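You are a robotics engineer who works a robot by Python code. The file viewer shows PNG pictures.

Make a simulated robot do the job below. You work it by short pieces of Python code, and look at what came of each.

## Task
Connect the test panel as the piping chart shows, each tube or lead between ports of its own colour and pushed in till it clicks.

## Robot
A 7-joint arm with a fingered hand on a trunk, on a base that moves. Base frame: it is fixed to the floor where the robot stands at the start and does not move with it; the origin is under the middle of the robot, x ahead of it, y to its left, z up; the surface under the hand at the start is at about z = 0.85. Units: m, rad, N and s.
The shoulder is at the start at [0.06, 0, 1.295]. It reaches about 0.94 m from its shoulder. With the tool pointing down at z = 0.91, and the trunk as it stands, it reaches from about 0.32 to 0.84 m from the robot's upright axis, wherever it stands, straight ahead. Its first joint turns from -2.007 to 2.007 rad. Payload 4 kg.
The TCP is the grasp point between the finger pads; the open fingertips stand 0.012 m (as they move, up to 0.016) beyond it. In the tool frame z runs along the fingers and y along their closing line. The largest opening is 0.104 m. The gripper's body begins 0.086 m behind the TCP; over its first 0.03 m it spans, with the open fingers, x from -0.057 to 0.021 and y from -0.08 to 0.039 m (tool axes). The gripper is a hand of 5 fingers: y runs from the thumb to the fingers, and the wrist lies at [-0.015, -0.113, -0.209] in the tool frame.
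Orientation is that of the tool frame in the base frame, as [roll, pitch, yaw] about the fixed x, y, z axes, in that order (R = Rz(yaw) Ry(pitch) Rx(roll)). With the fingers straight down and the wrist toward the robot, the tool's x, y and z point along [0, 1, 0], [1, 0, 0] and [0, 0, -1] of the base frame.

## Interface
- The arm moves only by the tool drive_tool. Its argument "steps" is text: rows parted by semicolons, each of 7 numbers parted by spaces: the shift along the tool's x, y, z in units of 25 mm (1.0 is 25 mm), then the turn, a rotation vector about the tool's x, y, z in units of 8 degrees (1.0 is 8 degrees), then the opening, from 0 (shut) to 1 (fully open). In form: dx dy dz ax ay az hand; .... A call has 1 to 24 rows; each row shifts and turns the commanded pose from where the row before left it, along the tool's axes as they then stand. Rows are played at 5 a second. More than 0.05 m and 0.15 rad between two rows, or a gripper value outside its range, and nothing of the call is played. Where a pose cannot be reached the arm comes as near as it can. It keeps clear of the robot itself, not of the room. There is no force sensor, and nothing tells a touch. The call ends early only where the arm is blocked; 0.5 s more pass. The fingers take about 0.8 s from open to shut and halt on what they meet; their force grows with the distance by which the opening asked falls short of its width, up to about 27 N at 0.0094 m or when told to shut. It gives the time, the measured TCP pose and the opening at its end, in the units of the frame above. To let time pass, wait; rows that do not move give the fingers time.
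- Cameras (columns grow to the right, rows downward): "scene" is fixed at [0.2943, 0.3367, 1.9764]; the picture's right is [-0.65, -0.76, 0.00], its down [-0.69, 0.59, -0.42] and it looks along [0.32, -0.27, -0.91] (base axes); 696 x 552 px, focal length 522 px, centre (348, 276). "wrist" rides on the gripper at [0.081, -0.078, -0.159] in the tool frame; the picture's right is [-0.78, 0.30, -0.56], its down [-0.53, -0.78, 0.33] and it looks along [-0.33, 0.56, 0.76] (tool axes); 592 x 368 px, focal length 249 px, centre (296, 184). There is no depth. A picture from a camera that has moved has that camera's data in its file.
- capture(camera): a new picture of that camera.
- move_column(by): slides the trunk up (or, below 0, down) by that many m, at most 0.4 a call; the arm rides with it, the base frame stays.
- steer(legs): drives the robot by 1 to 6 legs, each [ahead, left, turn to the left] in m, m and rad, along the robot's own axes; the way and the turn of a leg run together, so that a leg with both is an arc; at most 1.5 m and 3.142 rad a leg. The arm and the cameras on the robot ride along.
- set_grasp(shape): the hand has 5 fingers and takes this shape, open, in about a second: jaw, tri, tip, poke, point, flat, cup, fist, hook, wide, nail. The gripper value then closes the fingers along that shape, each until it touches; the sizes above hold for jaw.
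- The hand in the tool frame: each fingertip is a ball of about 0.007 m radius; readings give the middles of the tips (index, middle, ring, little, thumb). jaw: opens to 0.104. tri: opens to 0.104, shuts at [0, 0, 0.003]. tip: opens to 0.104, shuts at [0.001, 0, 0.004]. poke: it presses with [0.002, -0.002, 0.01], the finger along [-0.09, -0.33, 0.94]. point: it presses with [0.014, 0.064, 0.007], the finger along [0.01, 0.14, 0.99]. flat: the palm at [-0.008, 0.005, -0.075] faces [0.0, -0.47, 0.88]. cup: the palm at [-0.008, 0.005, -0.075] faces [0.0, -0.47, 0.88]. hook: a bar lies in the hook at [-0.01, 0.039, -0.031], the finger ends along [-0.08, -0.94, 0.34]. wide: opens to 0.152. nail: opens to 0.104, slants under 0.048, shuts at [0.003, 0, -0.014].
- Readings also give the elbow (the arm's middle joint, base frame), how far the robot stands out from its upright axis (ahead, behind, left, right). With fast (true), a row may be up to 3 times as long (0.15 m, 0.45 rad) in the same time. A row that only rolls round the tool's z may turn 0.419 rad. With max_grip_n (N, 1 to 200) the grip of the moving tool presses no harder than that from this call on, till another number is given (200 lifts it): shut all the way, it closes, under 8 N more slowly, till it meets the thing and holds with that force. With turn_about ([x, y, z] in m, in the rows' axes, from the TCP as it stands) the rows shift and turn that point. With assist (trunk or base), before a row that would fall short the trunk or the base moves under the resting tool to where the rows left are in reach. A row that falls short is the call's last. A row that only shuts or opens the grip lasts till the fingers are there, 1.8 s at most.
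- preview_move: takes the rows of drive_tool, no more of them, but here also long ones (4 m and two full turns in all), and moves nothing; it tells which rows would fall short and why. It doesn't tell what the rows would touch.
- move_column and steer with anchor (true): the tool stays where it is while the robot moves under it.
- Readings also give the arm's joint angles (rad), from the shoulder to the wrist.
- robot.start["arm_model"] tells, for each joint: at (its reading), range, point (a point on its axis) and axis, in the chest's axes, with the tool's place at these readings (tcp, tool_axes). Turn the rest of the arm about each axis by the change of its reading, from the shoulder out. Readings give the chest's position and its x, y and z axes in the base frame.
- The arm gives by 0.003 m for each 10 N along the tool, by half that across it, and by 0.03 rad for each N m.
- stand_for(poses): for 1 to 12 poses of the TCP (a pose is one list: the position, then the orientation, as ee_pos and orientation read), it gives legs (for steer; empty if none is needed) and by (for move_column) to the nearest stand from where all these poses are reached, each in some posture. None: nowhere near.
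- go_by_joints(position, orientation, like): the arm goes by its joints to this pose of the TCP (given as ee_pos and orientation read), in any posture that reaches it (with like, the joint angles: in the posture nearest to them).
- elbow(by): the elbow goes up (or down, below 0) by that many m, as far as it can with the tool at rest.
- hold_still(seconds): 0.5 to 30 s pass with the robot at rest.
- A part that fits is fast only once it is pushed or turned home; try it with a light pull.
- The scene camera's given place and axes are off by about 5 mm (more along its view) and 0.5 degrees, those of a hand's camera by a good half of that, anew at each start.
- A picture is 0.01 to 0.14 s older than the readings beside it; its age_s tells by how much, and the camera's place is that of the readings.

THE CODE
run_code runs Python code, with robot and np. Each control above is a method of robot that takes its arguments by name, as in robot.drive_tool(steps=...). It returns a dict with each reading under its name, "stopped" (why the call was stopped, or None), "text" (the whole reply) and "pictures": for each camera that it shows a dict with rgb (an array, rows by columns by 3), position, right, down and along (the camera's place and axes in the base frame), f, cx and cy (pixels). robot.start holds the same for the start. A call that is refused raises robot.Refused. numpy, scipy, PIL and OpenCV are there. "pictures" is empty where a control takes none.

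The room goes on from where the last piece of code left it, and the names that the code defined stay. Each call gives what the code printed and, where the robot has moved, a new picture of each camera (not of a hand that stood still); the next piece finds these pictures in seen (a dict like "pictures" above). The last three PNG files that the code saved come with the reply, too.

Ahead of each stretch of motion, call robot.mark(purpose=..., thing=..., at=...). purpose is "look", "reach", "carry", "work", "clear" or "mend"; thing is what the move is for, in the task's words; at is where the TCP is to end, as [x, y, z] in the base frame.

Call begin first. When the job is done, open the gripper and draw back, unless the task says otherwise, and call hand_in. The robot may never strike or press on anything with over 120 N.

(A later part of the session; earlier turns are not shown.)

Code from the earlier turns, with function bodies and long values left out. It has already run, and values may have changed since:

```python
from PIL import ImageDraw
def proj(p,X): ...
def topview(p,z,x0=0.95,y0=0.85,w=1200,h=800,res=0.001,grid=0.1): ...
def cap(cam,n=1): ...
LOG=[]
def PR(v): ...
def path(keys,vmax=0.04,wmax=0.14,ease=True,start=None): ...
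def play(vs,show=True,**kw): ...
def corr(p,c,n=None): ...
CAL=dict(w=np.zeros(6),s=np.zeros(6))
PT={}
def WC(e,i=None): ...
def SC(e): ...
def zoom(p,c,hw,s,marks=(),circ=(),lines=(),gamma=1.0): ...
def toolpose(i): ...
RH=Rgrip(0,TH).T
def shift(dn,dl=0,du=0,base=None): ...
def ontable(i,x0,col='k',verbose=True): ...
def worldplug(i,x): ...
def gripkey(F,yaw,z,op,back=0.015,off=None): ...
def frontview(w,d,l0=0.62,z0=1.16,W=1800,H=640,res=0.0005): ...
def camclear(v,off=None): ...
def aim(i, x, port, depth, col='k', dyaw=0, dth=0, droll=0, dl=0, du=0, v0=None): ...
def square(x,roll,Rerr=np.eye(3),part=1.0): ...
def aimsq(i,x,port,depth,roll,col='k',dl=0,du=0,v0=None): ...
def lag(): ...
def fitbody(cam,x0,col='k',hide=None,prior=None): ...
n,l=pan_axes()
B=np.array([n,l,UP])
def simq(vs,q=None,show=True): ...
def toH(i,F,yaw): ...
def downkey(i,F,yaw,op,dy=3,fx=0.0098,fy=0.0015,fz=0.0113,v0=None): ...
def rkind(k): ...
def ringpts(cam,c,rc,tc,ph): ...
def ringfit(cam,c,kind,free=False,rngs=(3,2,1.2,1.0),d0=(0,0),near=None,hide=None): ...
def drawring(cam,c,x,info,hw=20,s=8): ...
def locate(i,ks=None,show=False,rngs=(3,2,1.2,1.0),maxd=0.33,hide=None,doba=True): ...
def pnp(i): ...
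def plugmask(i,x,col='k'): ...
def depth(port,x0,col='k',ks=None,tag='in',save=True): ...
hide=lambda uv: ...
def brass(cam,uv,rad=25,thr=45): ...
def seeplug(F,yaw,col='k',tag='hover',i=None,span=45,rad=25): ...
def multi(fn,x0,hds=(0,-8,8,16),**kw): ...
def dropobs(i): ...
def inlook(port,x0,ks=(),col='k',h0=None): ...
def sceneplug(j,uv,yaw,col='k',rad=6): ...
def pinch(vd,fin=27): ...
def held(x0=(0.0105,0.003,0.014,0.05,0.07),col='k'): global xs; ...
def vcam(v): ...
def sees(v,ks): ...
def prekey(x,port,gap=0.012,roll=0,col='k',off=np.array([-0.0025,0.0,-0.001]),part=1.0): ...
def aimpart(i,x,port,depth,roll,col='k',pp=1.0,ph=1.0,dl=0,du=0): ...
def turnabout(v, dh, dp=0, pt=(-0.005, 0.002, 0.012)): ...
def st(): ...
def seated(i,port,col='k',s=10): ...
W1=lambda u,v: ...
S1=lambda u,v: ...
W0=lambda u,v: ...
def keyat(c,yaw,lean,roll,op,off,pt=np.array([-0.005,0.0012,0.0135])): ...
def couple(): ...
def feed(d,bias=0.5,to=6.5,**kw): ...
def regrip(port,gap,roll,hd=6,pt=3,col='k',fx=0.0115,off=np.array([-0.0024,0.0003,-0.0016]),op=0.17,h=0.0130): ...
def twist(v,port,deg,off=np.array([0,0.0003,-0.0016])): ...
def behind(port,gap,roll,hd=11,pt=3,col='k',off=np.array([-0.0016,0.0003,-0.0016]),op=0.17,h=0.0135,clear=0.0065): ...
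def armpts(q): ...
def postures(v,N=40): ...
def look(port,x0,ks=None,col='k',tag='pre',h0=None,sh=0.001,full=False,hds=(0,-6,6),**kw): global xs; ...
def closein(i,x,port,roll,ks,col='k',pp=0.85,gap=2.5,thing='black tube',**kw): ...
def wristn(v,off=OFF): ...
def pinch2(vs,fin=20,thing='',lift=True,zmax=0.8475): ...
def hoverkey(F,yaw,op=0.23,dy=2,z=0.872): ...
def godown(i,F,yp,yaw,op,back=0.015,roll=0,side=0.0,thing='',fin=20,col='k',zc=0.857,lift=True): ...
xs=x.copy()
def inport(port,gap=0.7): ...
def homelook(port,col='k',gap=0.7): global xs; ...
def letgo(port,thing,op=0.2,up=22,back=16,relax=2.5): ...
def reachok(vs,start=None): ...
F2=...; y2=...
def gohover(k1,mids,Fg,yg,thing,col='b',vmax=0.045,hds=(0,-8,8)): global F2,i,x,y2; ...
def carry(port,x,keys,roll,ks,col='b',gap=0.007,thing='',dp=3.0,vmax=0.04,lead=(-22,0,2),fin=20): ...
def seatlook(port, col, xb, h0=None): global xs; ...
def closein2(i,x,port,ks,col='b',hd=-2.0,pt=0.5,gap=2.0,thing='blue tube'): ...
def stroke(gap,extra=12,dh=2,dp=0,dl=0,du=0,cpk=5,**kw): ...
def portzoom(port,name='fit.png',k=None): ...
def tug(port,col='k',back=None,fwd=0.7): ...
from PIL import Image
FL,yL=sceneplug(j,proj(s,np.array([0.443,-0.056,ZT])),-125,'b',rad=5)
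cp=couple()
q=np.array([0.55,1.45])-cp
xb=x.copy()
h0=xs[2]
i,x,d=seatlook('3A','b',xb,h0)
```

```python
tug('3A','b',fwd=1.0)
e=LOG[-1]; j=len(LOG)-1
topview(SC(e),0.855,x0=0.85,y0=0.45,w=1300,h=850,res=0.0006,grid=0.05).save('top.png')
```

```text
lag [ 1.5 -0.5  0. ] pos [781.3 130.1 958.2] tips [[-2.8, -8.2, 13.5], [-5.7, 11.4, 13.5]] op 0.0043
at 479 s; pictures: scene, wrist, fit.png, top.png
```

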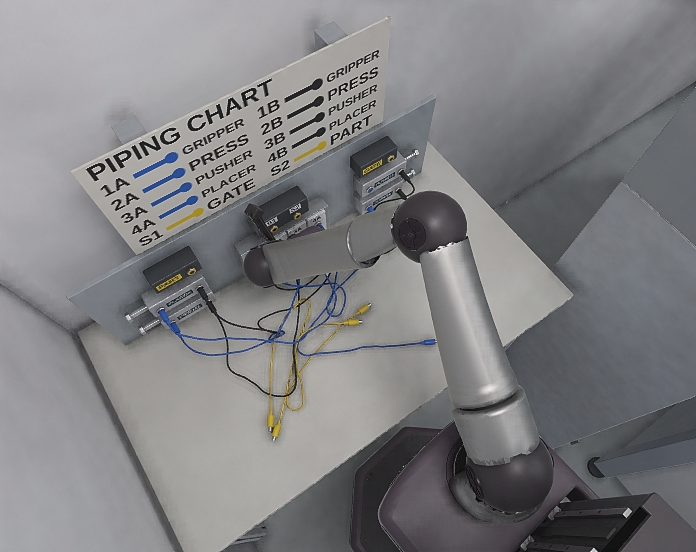

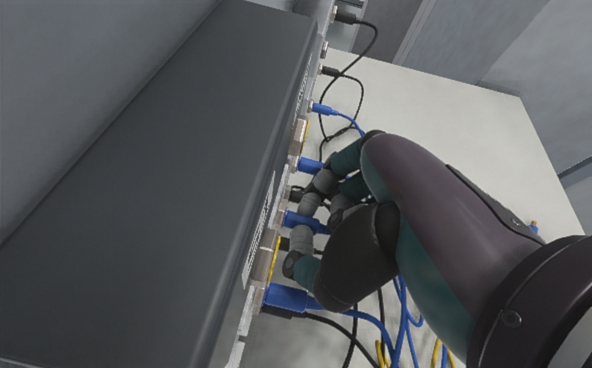

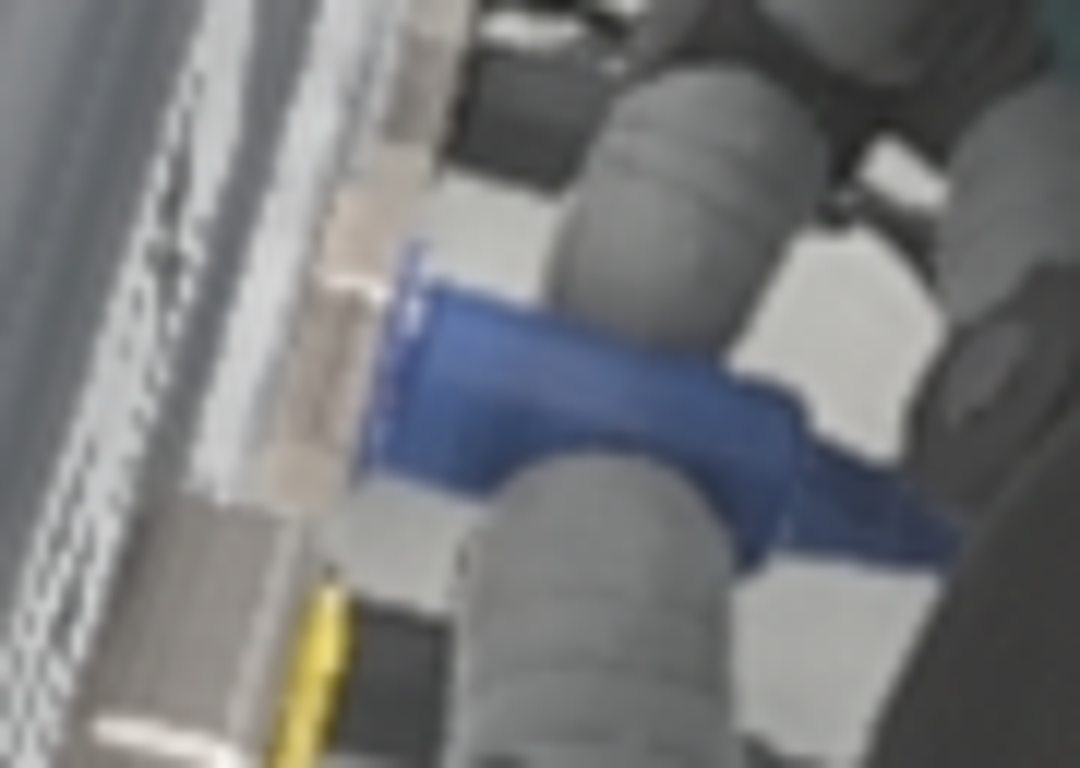

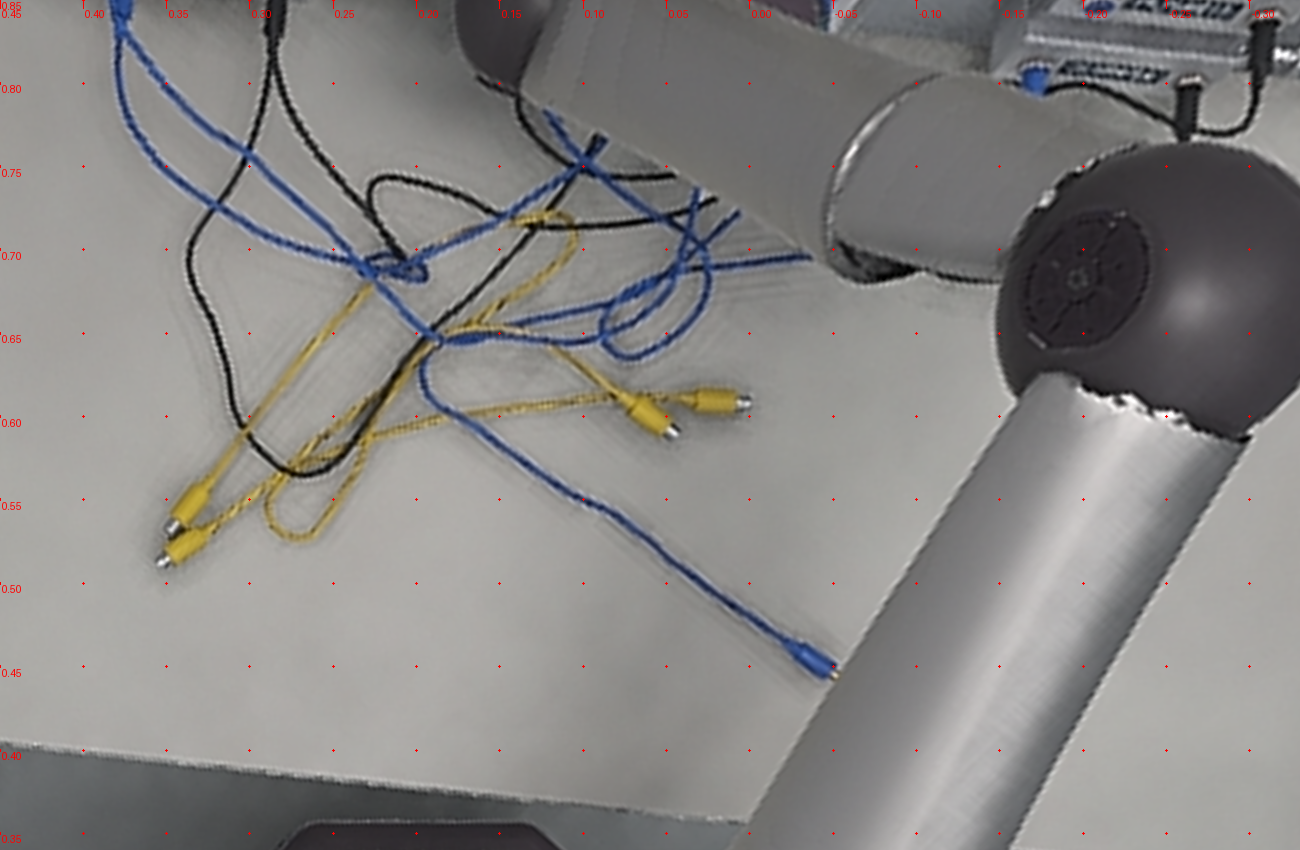

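```python
FLg=FL+np.array([0.001,0.0005,0]); hov=hoverkey(FLg,-126,0.23,1); h1=hov.copy(); h1[2]=0.905
mids=[[0.70,0.045,1.01,-20,28,0,0.23],[0.57,0.0,0.99,-75,30,0,0.23],h1,hov]
vo=shift(3.0); vo[6]=0.2; u=B@(PR(vo)[1]@RH[:,2]); k1=shift(-19,u[1]*21,u[2]*21,base=vo)
vs=path([k1]+mids,vmax=0.045,start=vo); ok=reachok(vs); print(ok,max(wristn(v)[0] for v in vs),min(camclear(v) for v in vs))
if ok:
    k1=letgo('3A','blue tube',op=0.18,relax=3.0,up=21,back=19)
    gohover(k1,mids,FLg,-126,'blue tube, plug for PUSHER','b')
    e=LOG[-1]; topview(SC(e),0.855,x0=0.85,y0=0.45,w=1300,h=850,res=0.0006,grid=0.05).save('top.png')
```

```text
True 0.67 45.0
t 484.2 pos [ 0.4537 -0.0437  0.8726] err mm [-1.1 -2.5  0.6] deg [ 0.01  0.15 -0.09] open 0.0234 q [ 0.72  1.17  0.52  1.7   2.46 -1.34  1.02] elb [0.4435, -0.0953, 1.3365] chest [0.1413, 0.1197, 1.2059]
[  7.9   0.2 -15. ] {'end': (5, -0.06), 'body': (16, 0.02), 'front': (6, 0.13), 'tip': (13, 0.05), 'rim': (5, 0.0), 'rear': (2, 0.26)} [ 0.4477 -0.0482  0.8558] -125.8
at 484 s; pictures: scene, wrist, fit.png, top.png
```

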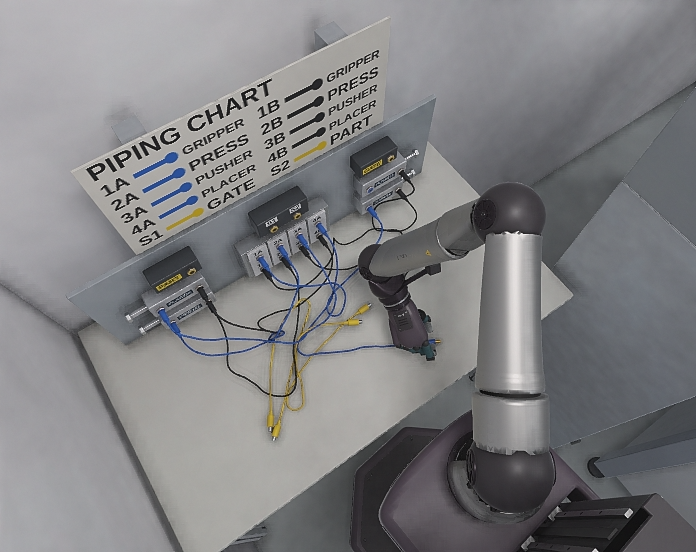

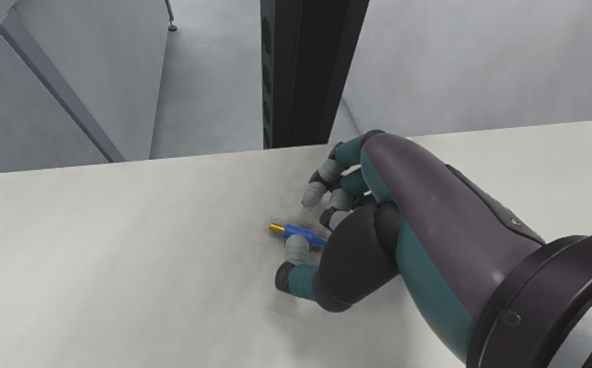

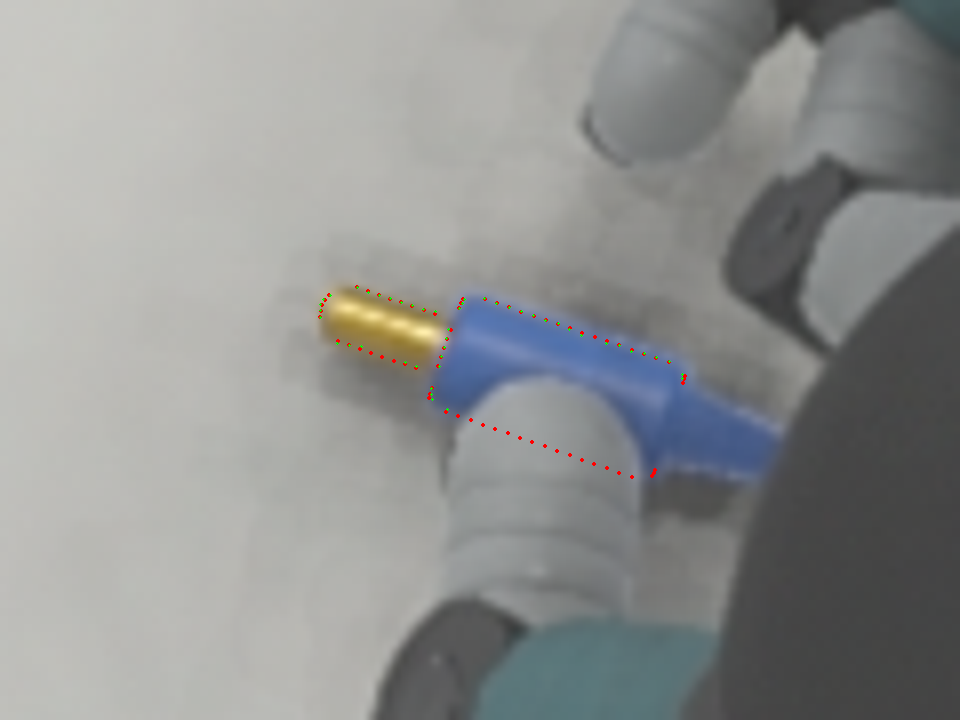

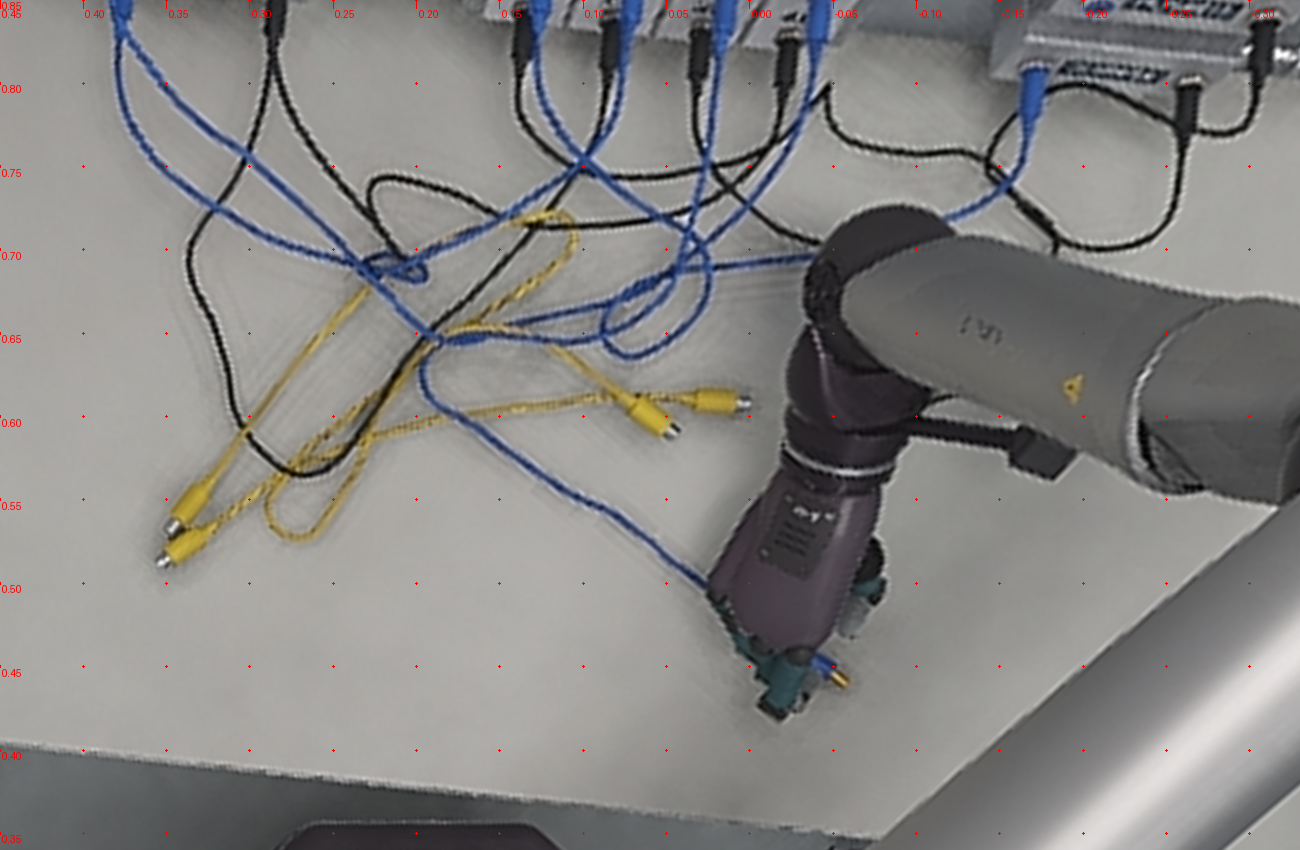

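```python
if godown(i,F2,y2,-125.5,0.23,back=0.0162,thing='blue tube, plug for PUSHER',col='b'): i,x=held((0.0105,0.0023,0.012,0.02,0.0),'b')
```

```text
t 485.3 pos [ 0.4538 -0.0398  0.8443] err mm [-2.1 -1.8 -0.4] deg [ 0.04  0.19 -0.02] open 0.0235 q [ 0.7   1.24  0.5   1.66  2.45 -1.3   1.03] elb [0.454, -0.0934, 1.3191] chest [0.1413, 0.1197, 1.2059]
t 488.1 pos [ 0.4547 -0.0399  0.8626] err mm [-1.2 -1.9 -0.1] deg [ 0.1   0.27 -0.02] open 0.0053 q [ 0.71  1.2   0.52  1.69  2.46 -1.32  1.03] elb [0.4465, -0.0931, 1.3317] chest [0.1412, 0.1197, 1.2058]
fit [11.2  3.  10.4] [4.7 1.9] {'end': (5, 0.03), 'body': (8, -0.06), 'front': (6, 0.1), 'tip': (16, -0.04), 'rim': (5, -0.13), 'rear': (3, 0.14)}
tips [[-3.0, -8.1, 12.6], [-5.0, 12.4, 14.7]] op 0.0053
at 488 s; pictures: scene, wrist, fit.png
```

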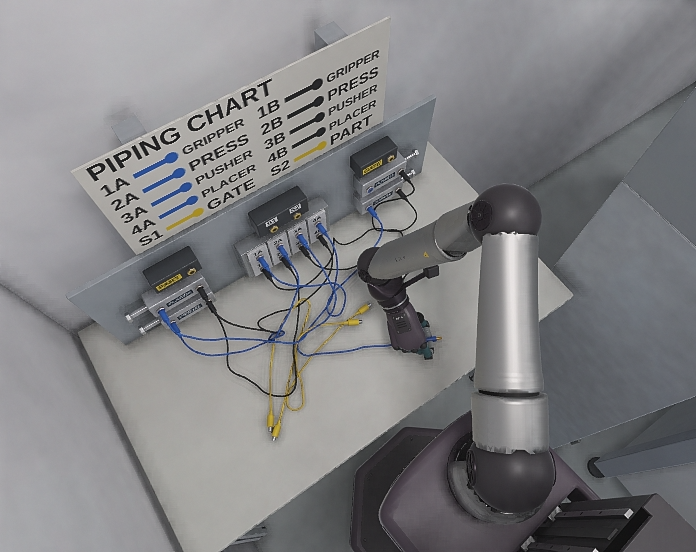

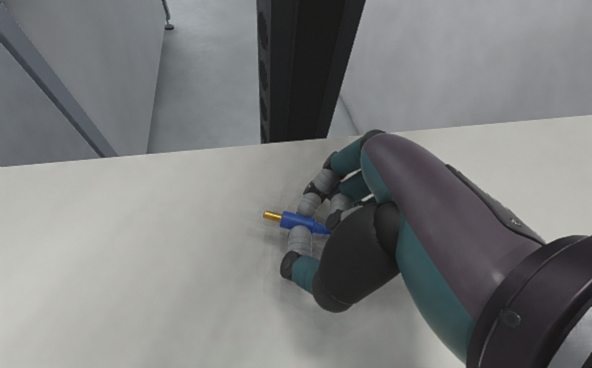

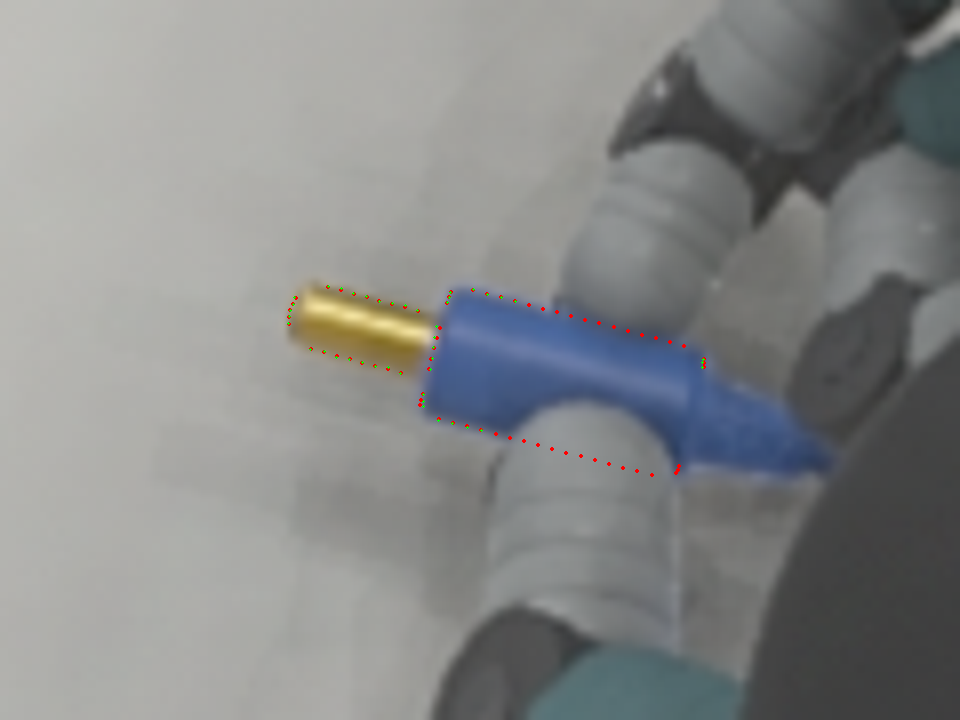

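```python
ks=['RuA','RuB','RlA','RlB']
xg=x.copy(); xg[4]+=np.radians(3); pk=prekey(xg,'RuA',0.006,0,'b'); print(pk.round(3),sees(pk,ks+['GATE']))
keys=[[0.463,-0.040,0.90,-121,30,0,0],[0.58,-0.09,0.99,-65,29,0,0],[0.685,-0.128,1.0,-17,27,0,0]]
i,x,d=carry('RuA',x,keys,0,ks,'b',gap=0.006,thing='blue tube, plug for PUSHER',dp=3,vmax=0.035)
```

```text
[  0.75   -0.142   0.981 -10.872  25.047   0.      0.   ] {'RuA': ([259, 212], 0.18, 0.08), 'RuB': ([288, 128], 0.23, 0.07), 'RlA': ([255, 245], 0.25, 0.06), 'RlB': ([278, 174], 0.29, 0.05), 'GATE': ([293, 78], 0.16, 0.1)}
camera room 25.2 wrist 0.665 q [ 0.61  0.92  0.48  1.59  1.55 -0.9  -0.38]
t 492.3 pos [ 0.7491 -0.1441  0.9793] err mm [-0.5 -1.9 -1.7] deg [-0.05  0.19 -0.05] open 0.0046 q [ 0.71  0.97  0.63  1.6   1.45 -1.   -0.39] elb [0.4183, -0.0715, 1.4029] chest [0.1415, 0.1195, 1.2049]
fit [11.2  2.6 12.6] [-0.4  5.9] {'end': (5, 0.02), 'body': (8, -0.0), 'front': (3, -0.02), 'tip': (15, -0.09), 'rim': (5, -0.02), 'rear': (3, -0.07)}
resid {'RuA': [0.1, 0.0], 'RuB': [-0.0, -0.1]} nz [ 0.1 -0.4 -0.1 -0.3 -0.   0.1]
tip end - hole (in, left, up) mm [-5.5 -2.7  1.9]  heading/pitch deg [-5.1  0.8]
 with own rim: [-5.5 -2.7  1.9]
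 tips [[-3.0, -8.1, 12.6], [-5.4, 13.2, 14.7]] height at pinch 11.0 op 0.0046 lag [-0.2 -2.  -1.7]
at 493 s; pictures: scene, wrist, fit.png
```

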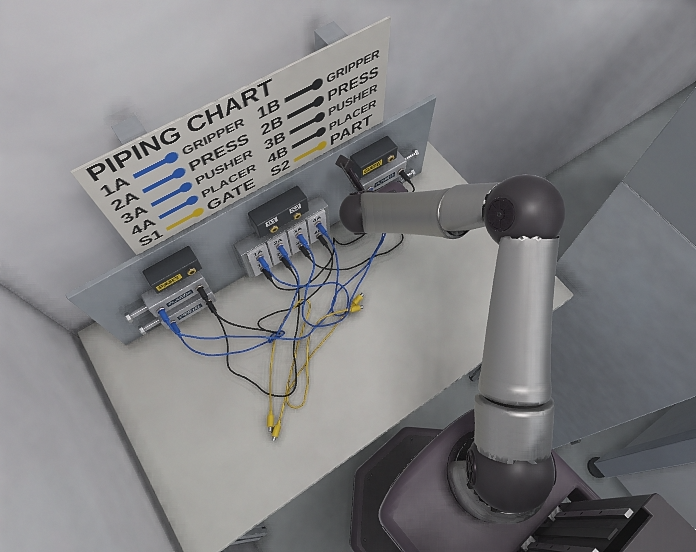

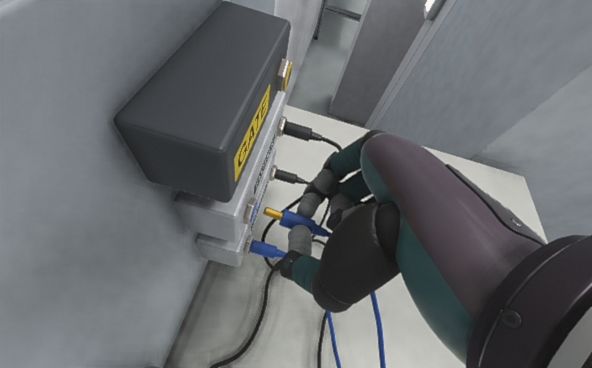

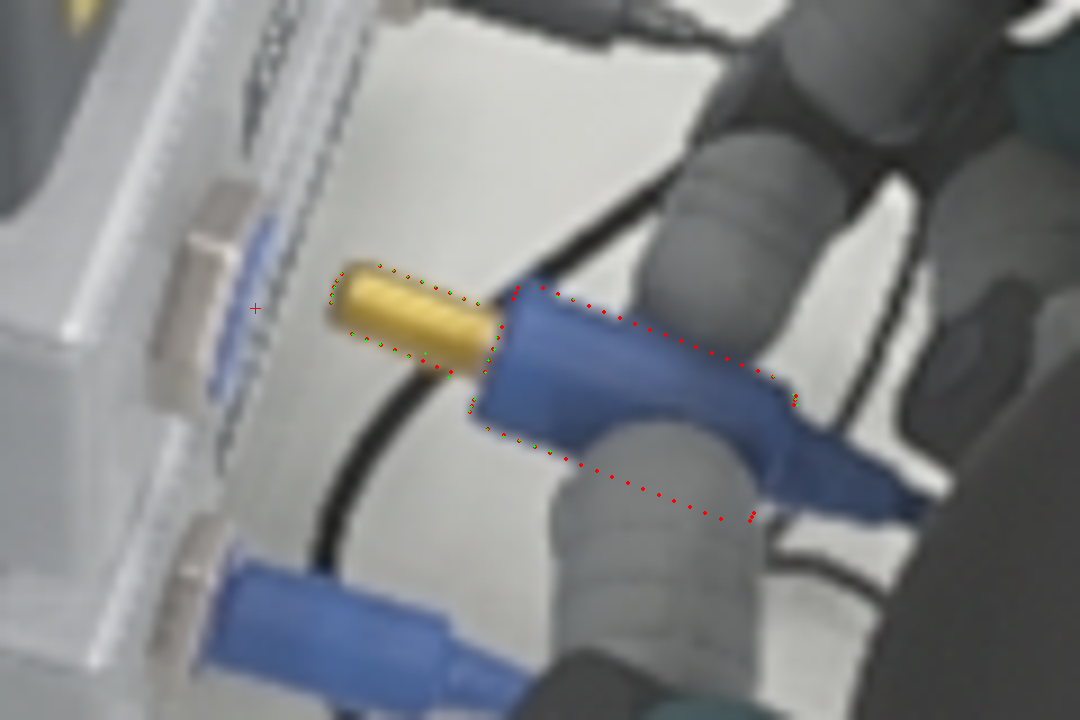

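```python
i,x,d=closein2(i,x,'RuA',ks,'b',hd=-2,pt=0.5,thing='blue tube')
```

```text
[ 0.7531 -0.1412  0.9792 -7.7529 24.7567  0.      0.    ] camera room 30.2
fit [11.2  2.4 12.3] [-0.2  5.7] {'end': (3, 0.16), 'body': (6, -0.12), 'front': (6, 0.08), 'tip': (15, -0.07), 'rim': (5, -0.08), 'rear': (3, 0.26)}
resid {'RuA': [0.0, 0.1], 'RuB': [-0.1, -0.1]} nz [-0.3  0.1 -0.2 -0.1  0.2  0.1]
tip end - hole (in, left, up) mm [-2.1 -0.5 -0.3]  heading/pitch deg [-2.   0.6]
 with own rim: [-2.1 -0.4 -0.3]
 tips [[-3.0, -8.1, 12.6], [-5.0, 13.6, 14.6]] height at pinch 10.8 op 0.0047 lag [-0.4 -3.9 -0.3]
at 494 s; pictures: scene, wrist, fit.png
```

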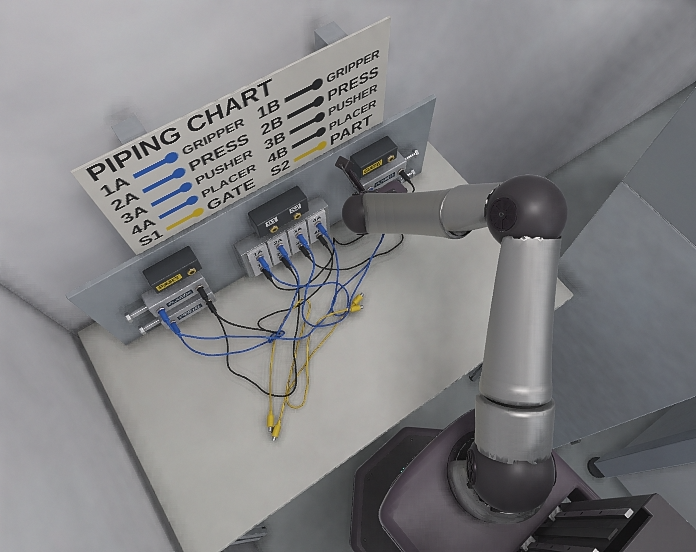

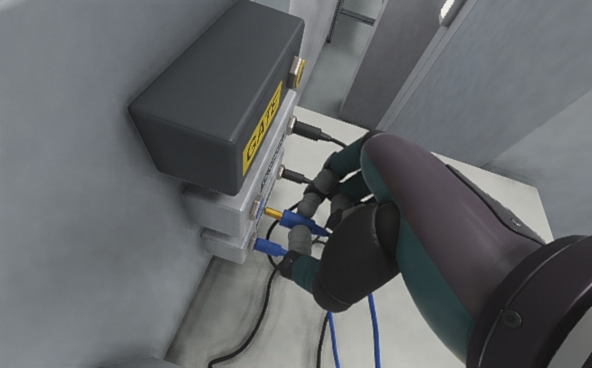

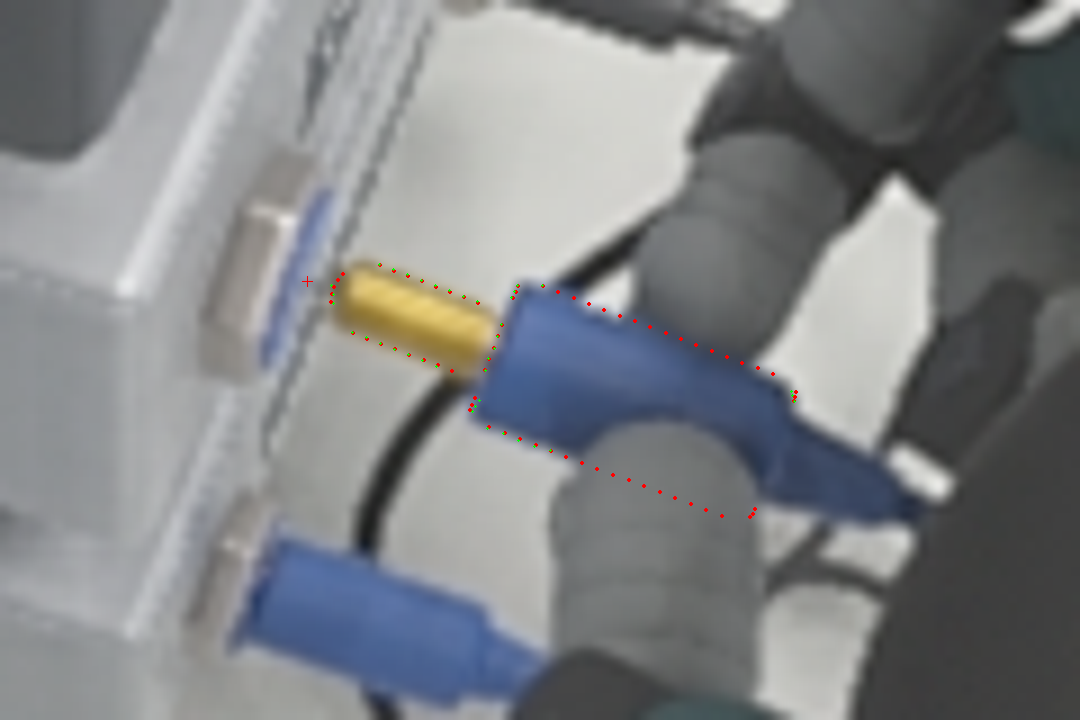

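```python
feed(d,bias=0.0,to=5,show=False); st(); i,x,d=inlook('RuA',x,col='b')
```

```text
lag [-1.2 -3.9 -0.3] pos [769.8 -62.8 978.9] tips [[-3.0, -8.1, 12.6], [-5.3, 13.1, 14.2]] op 0.0047
in hand [10.8  2.5 12.2] [-0.1  5.8] tips [[-3.0, -8.1, 12.6], [-5.3, 13.1, 14.2]] lag [-1.2 -3.9 -0.3] op 0.0047
tip end - hole (in, left, up) mm [3.9 0.1 1.6]  heading/pitch deg [-1.9  0.7]
body gap mm 9.6
at 495 s; pictures: scene, wrist, fit.png
```

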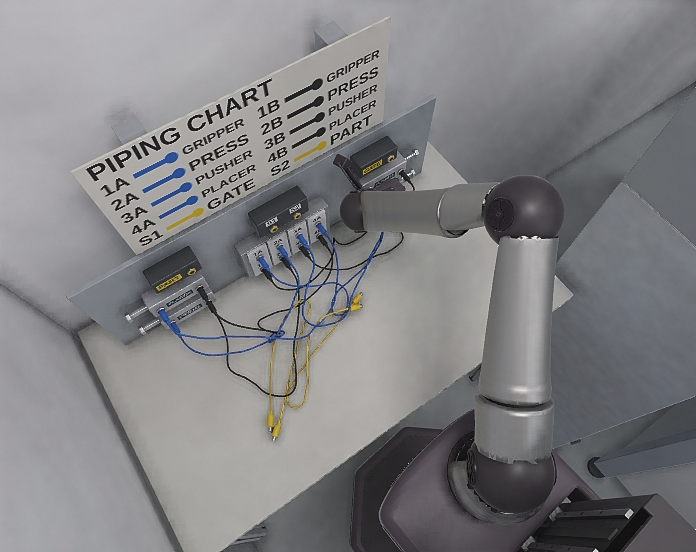

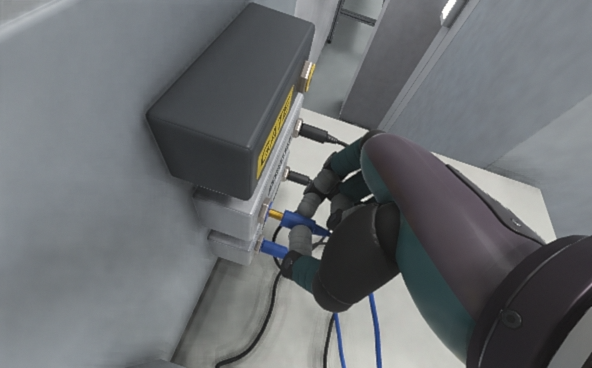

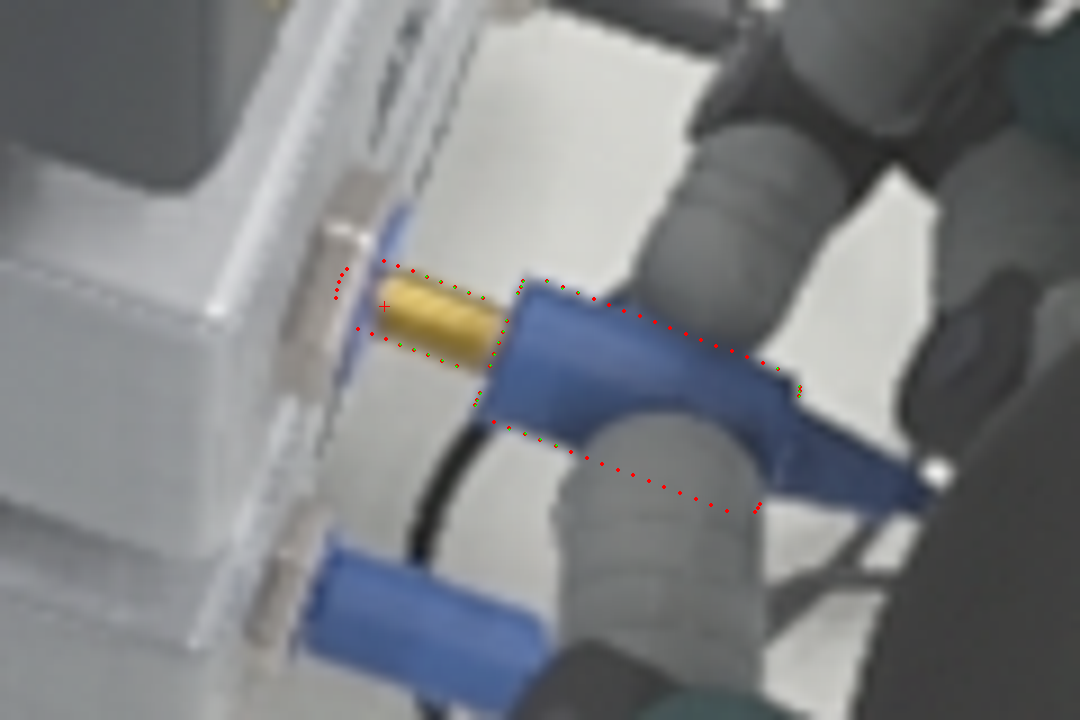

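```python
xb=x.copy(); h0=xs[2]
stroke(9.6,12,dh=2,dp=0.3,dl=0.7,du=-0.2,cpk=5.5,max_grip_n=22); i,x,d=seatlook('RuA','b',xb,h0)
```

```text
lag [-10.4  -3.9   1. ] pos [782.2 -61.6 978.3] tips [[-2.8, -8.3, 13.7], [-8.1, 10.9, 13.4]] op 0.0053
in hand [ 6.8  2.1 12.4] [3.3 5.8] {'rear': 6, 'body': 6} tips [[-2.8, -8.3, 13.7], [-8.1, 10.9, 13.4]] lag [-10.4  -3.9   1. ] op 0.0053
tip end - hole (in, left, up) mm [13.7  0.3  0. ]  heading/pitch deg [-0.6  0.2]
body gap mm -0.3
at 497 s; pictures: scene, wrist, fit.png
```

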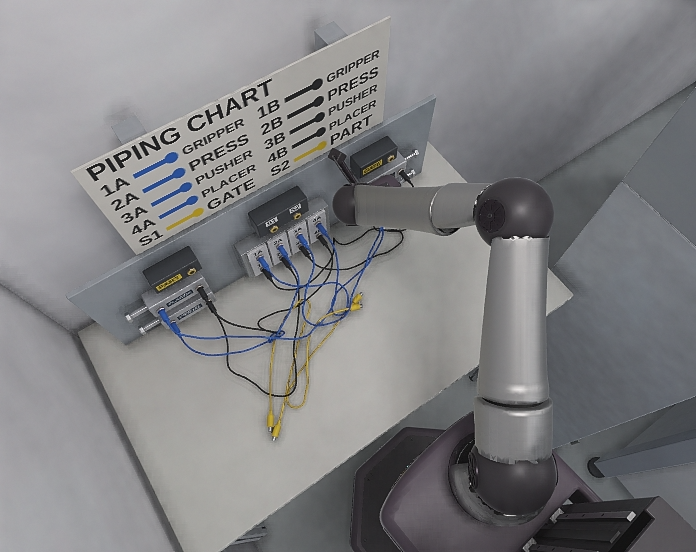

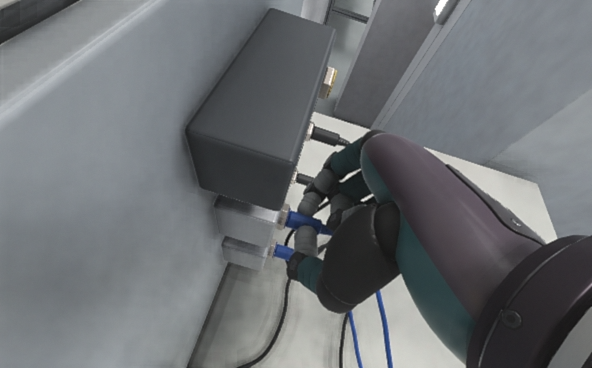

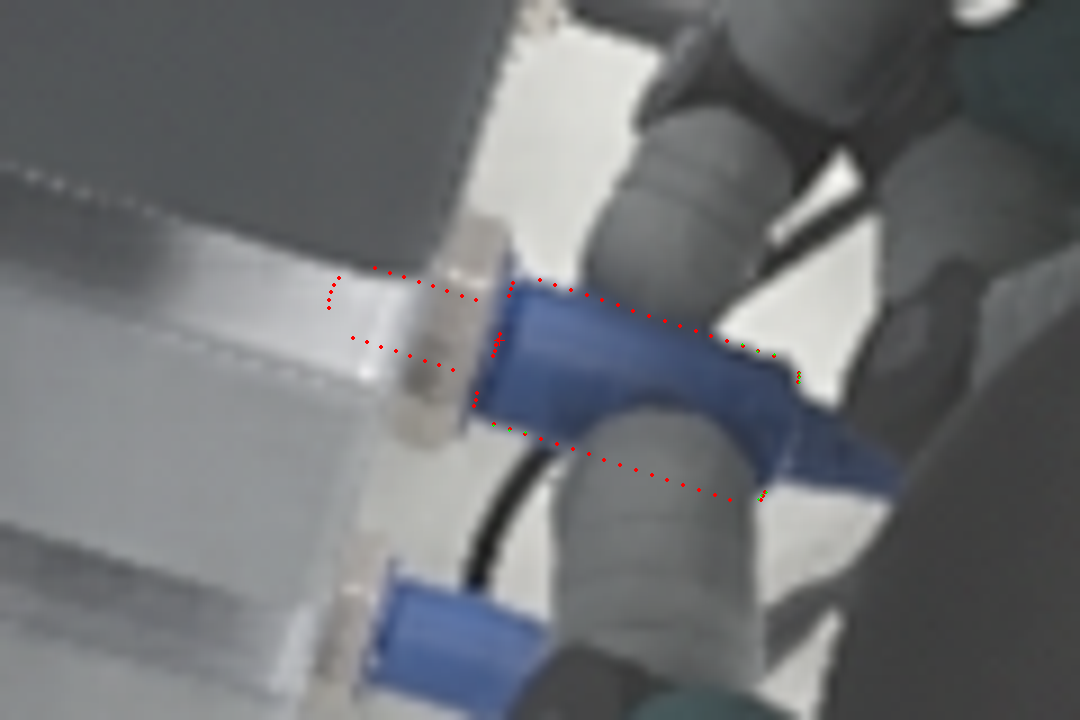

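```python
tug('RuA','b',fwd=0.7)
e=LOG[-1]; j=len(LOG)-1
s12=corr(cap('scene',12),CAL['s'])
topview(s12,0.857,x0=0.82,y0=0.42,w=1300,h=850,res=0.0004,grid=0.05).save('top.png')
zoom(s12,(322,330),(62,48),11).save('sz.png')
```

```text
lag [ 0.8 -0.7 -0.1] pos [778.4 -61.1 979.2] tips [[-3.3, -8.2, 13.2], [-5.6, 12.3, 13.3]] op 0.0038
at 498 s; pictures: scene, wrist, fit.png, top.png, sz.png
```

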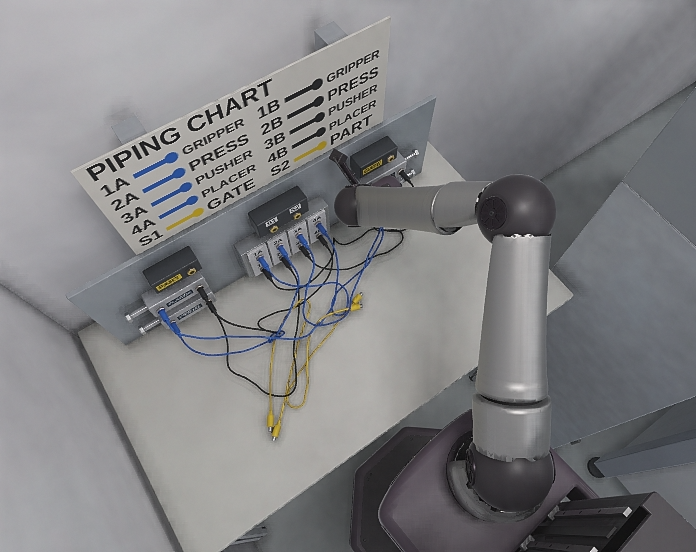

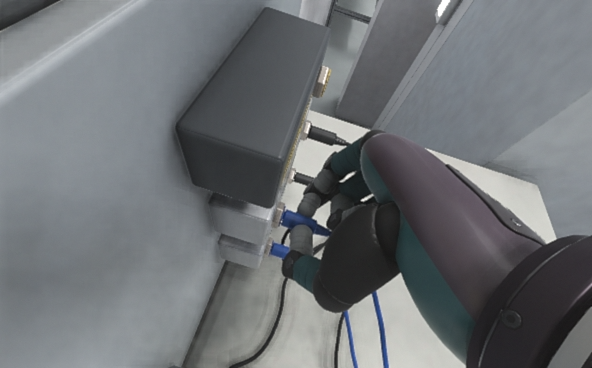

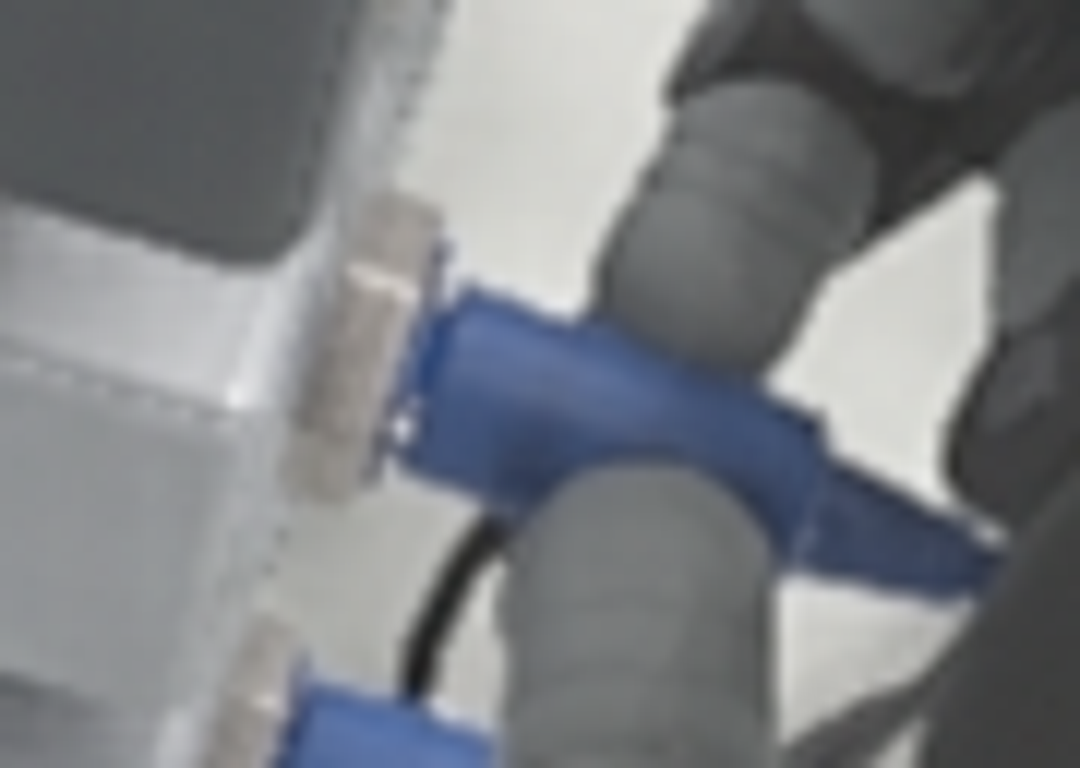

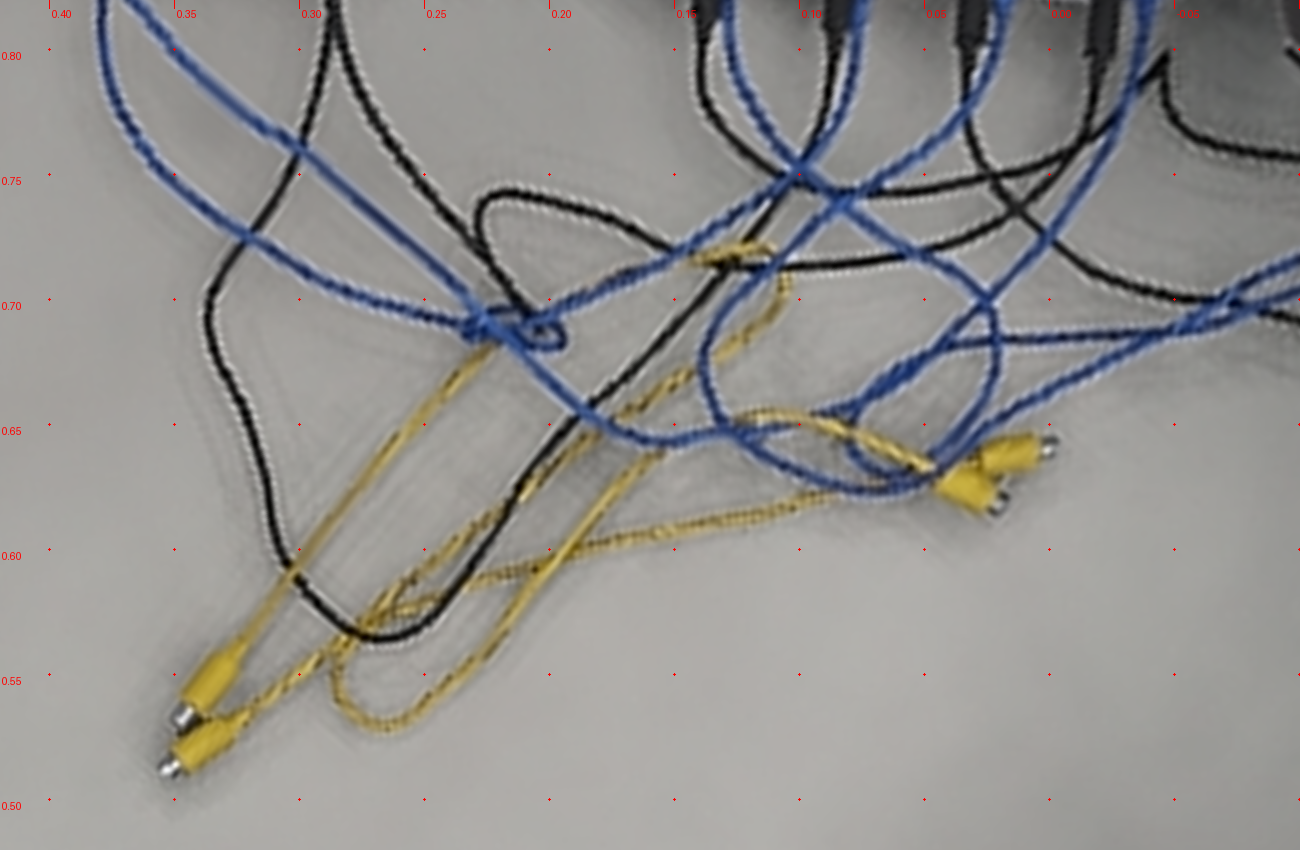

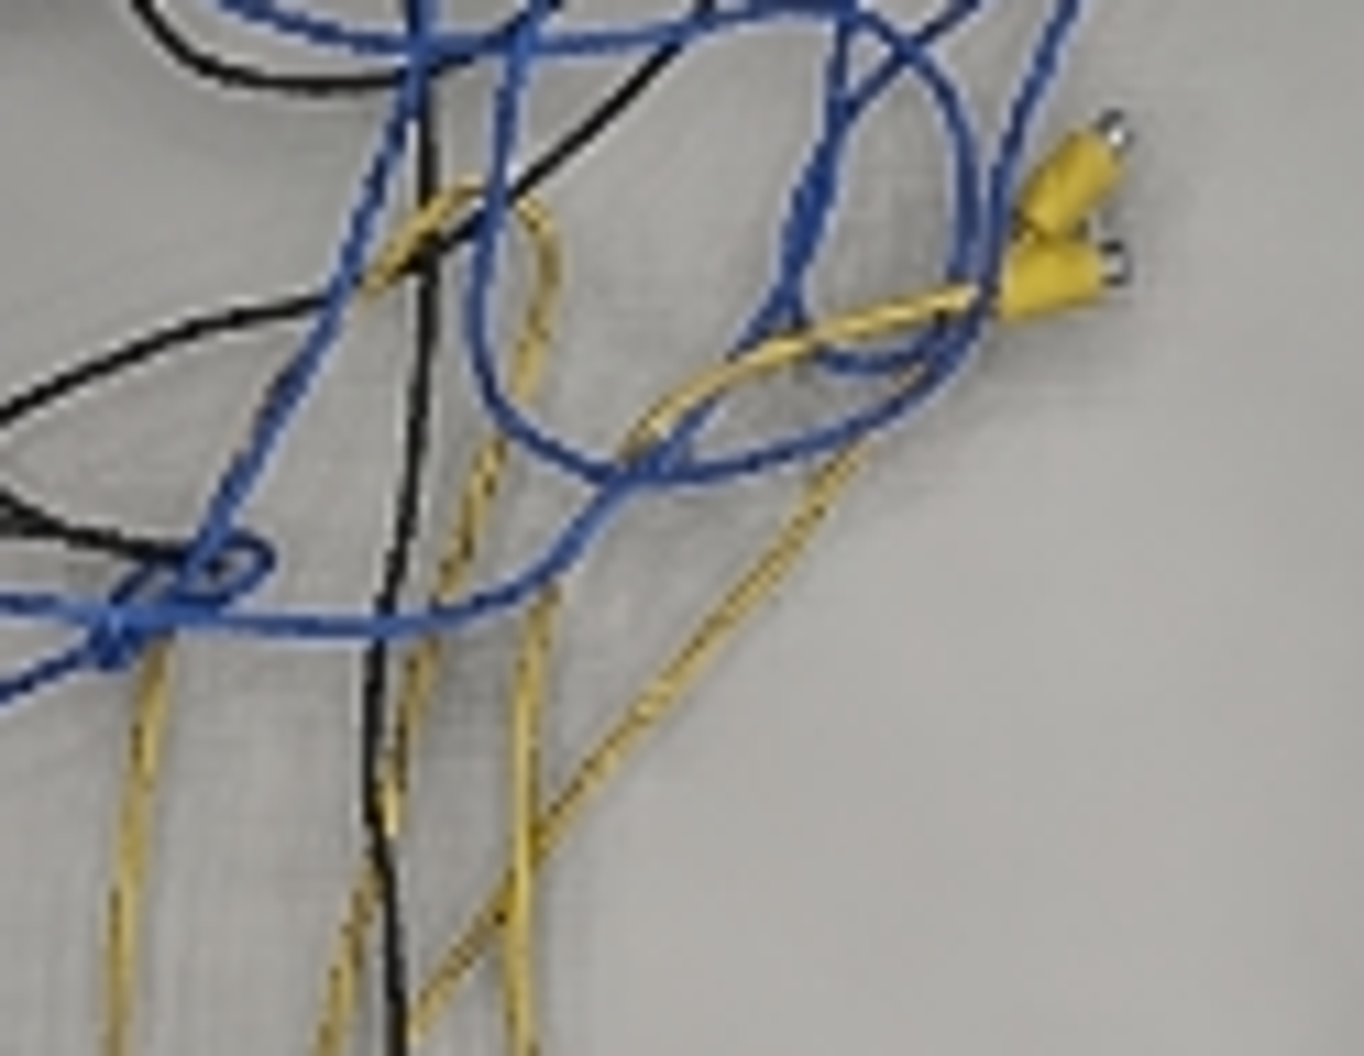

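```python
i,x,d=seatlook('RuA','b',xb,h0)
ims=[]
idx=[k for k,e_ in enumerate(LOG) if e_['tag']=='now']
for k in idx[-12:]:
    p,R=toolpose(k); port=min([q for q in PT if q[0]!='t'],key=lambda q:np.linalg.norm(PT[q]-p-np.array([0.008,0,0.012])))
    w=WC(LOG[k],k); im=zoom(w,proj(w,PT[port]-0.004*n),(20,16),9,gamma=0.8); ImageDraw.Draw(im).text((4,4),'%d %s camn %.1f'%(k,port,(PT[port]-w['position'])@n*1e3),fill='red'); ims.append(im)
W=Image.new('RGB',(360*4,288*3))
for k,im in enumerate(ims): W.paste(im,(360*(k%4),288*(k//4)))
W.save('cmp.png')
```

```text
in hand [10.1  2.4 12.4] [0.6 5.7] {'rear': 3, 'body': 8} tips [[-3.3, -8.2, 13.2], [-5.6, 12.3, 13.3]] lag [ 0.8 -0.7 -0.1] op 0.0038
tip end - hole (in, left, up) mm [13.   0.6  0.1]  heading/pitch deg [-2.6  0.2]
body gap mm 0.5
at 498 s; pictures: fit.png, cmp.png
```

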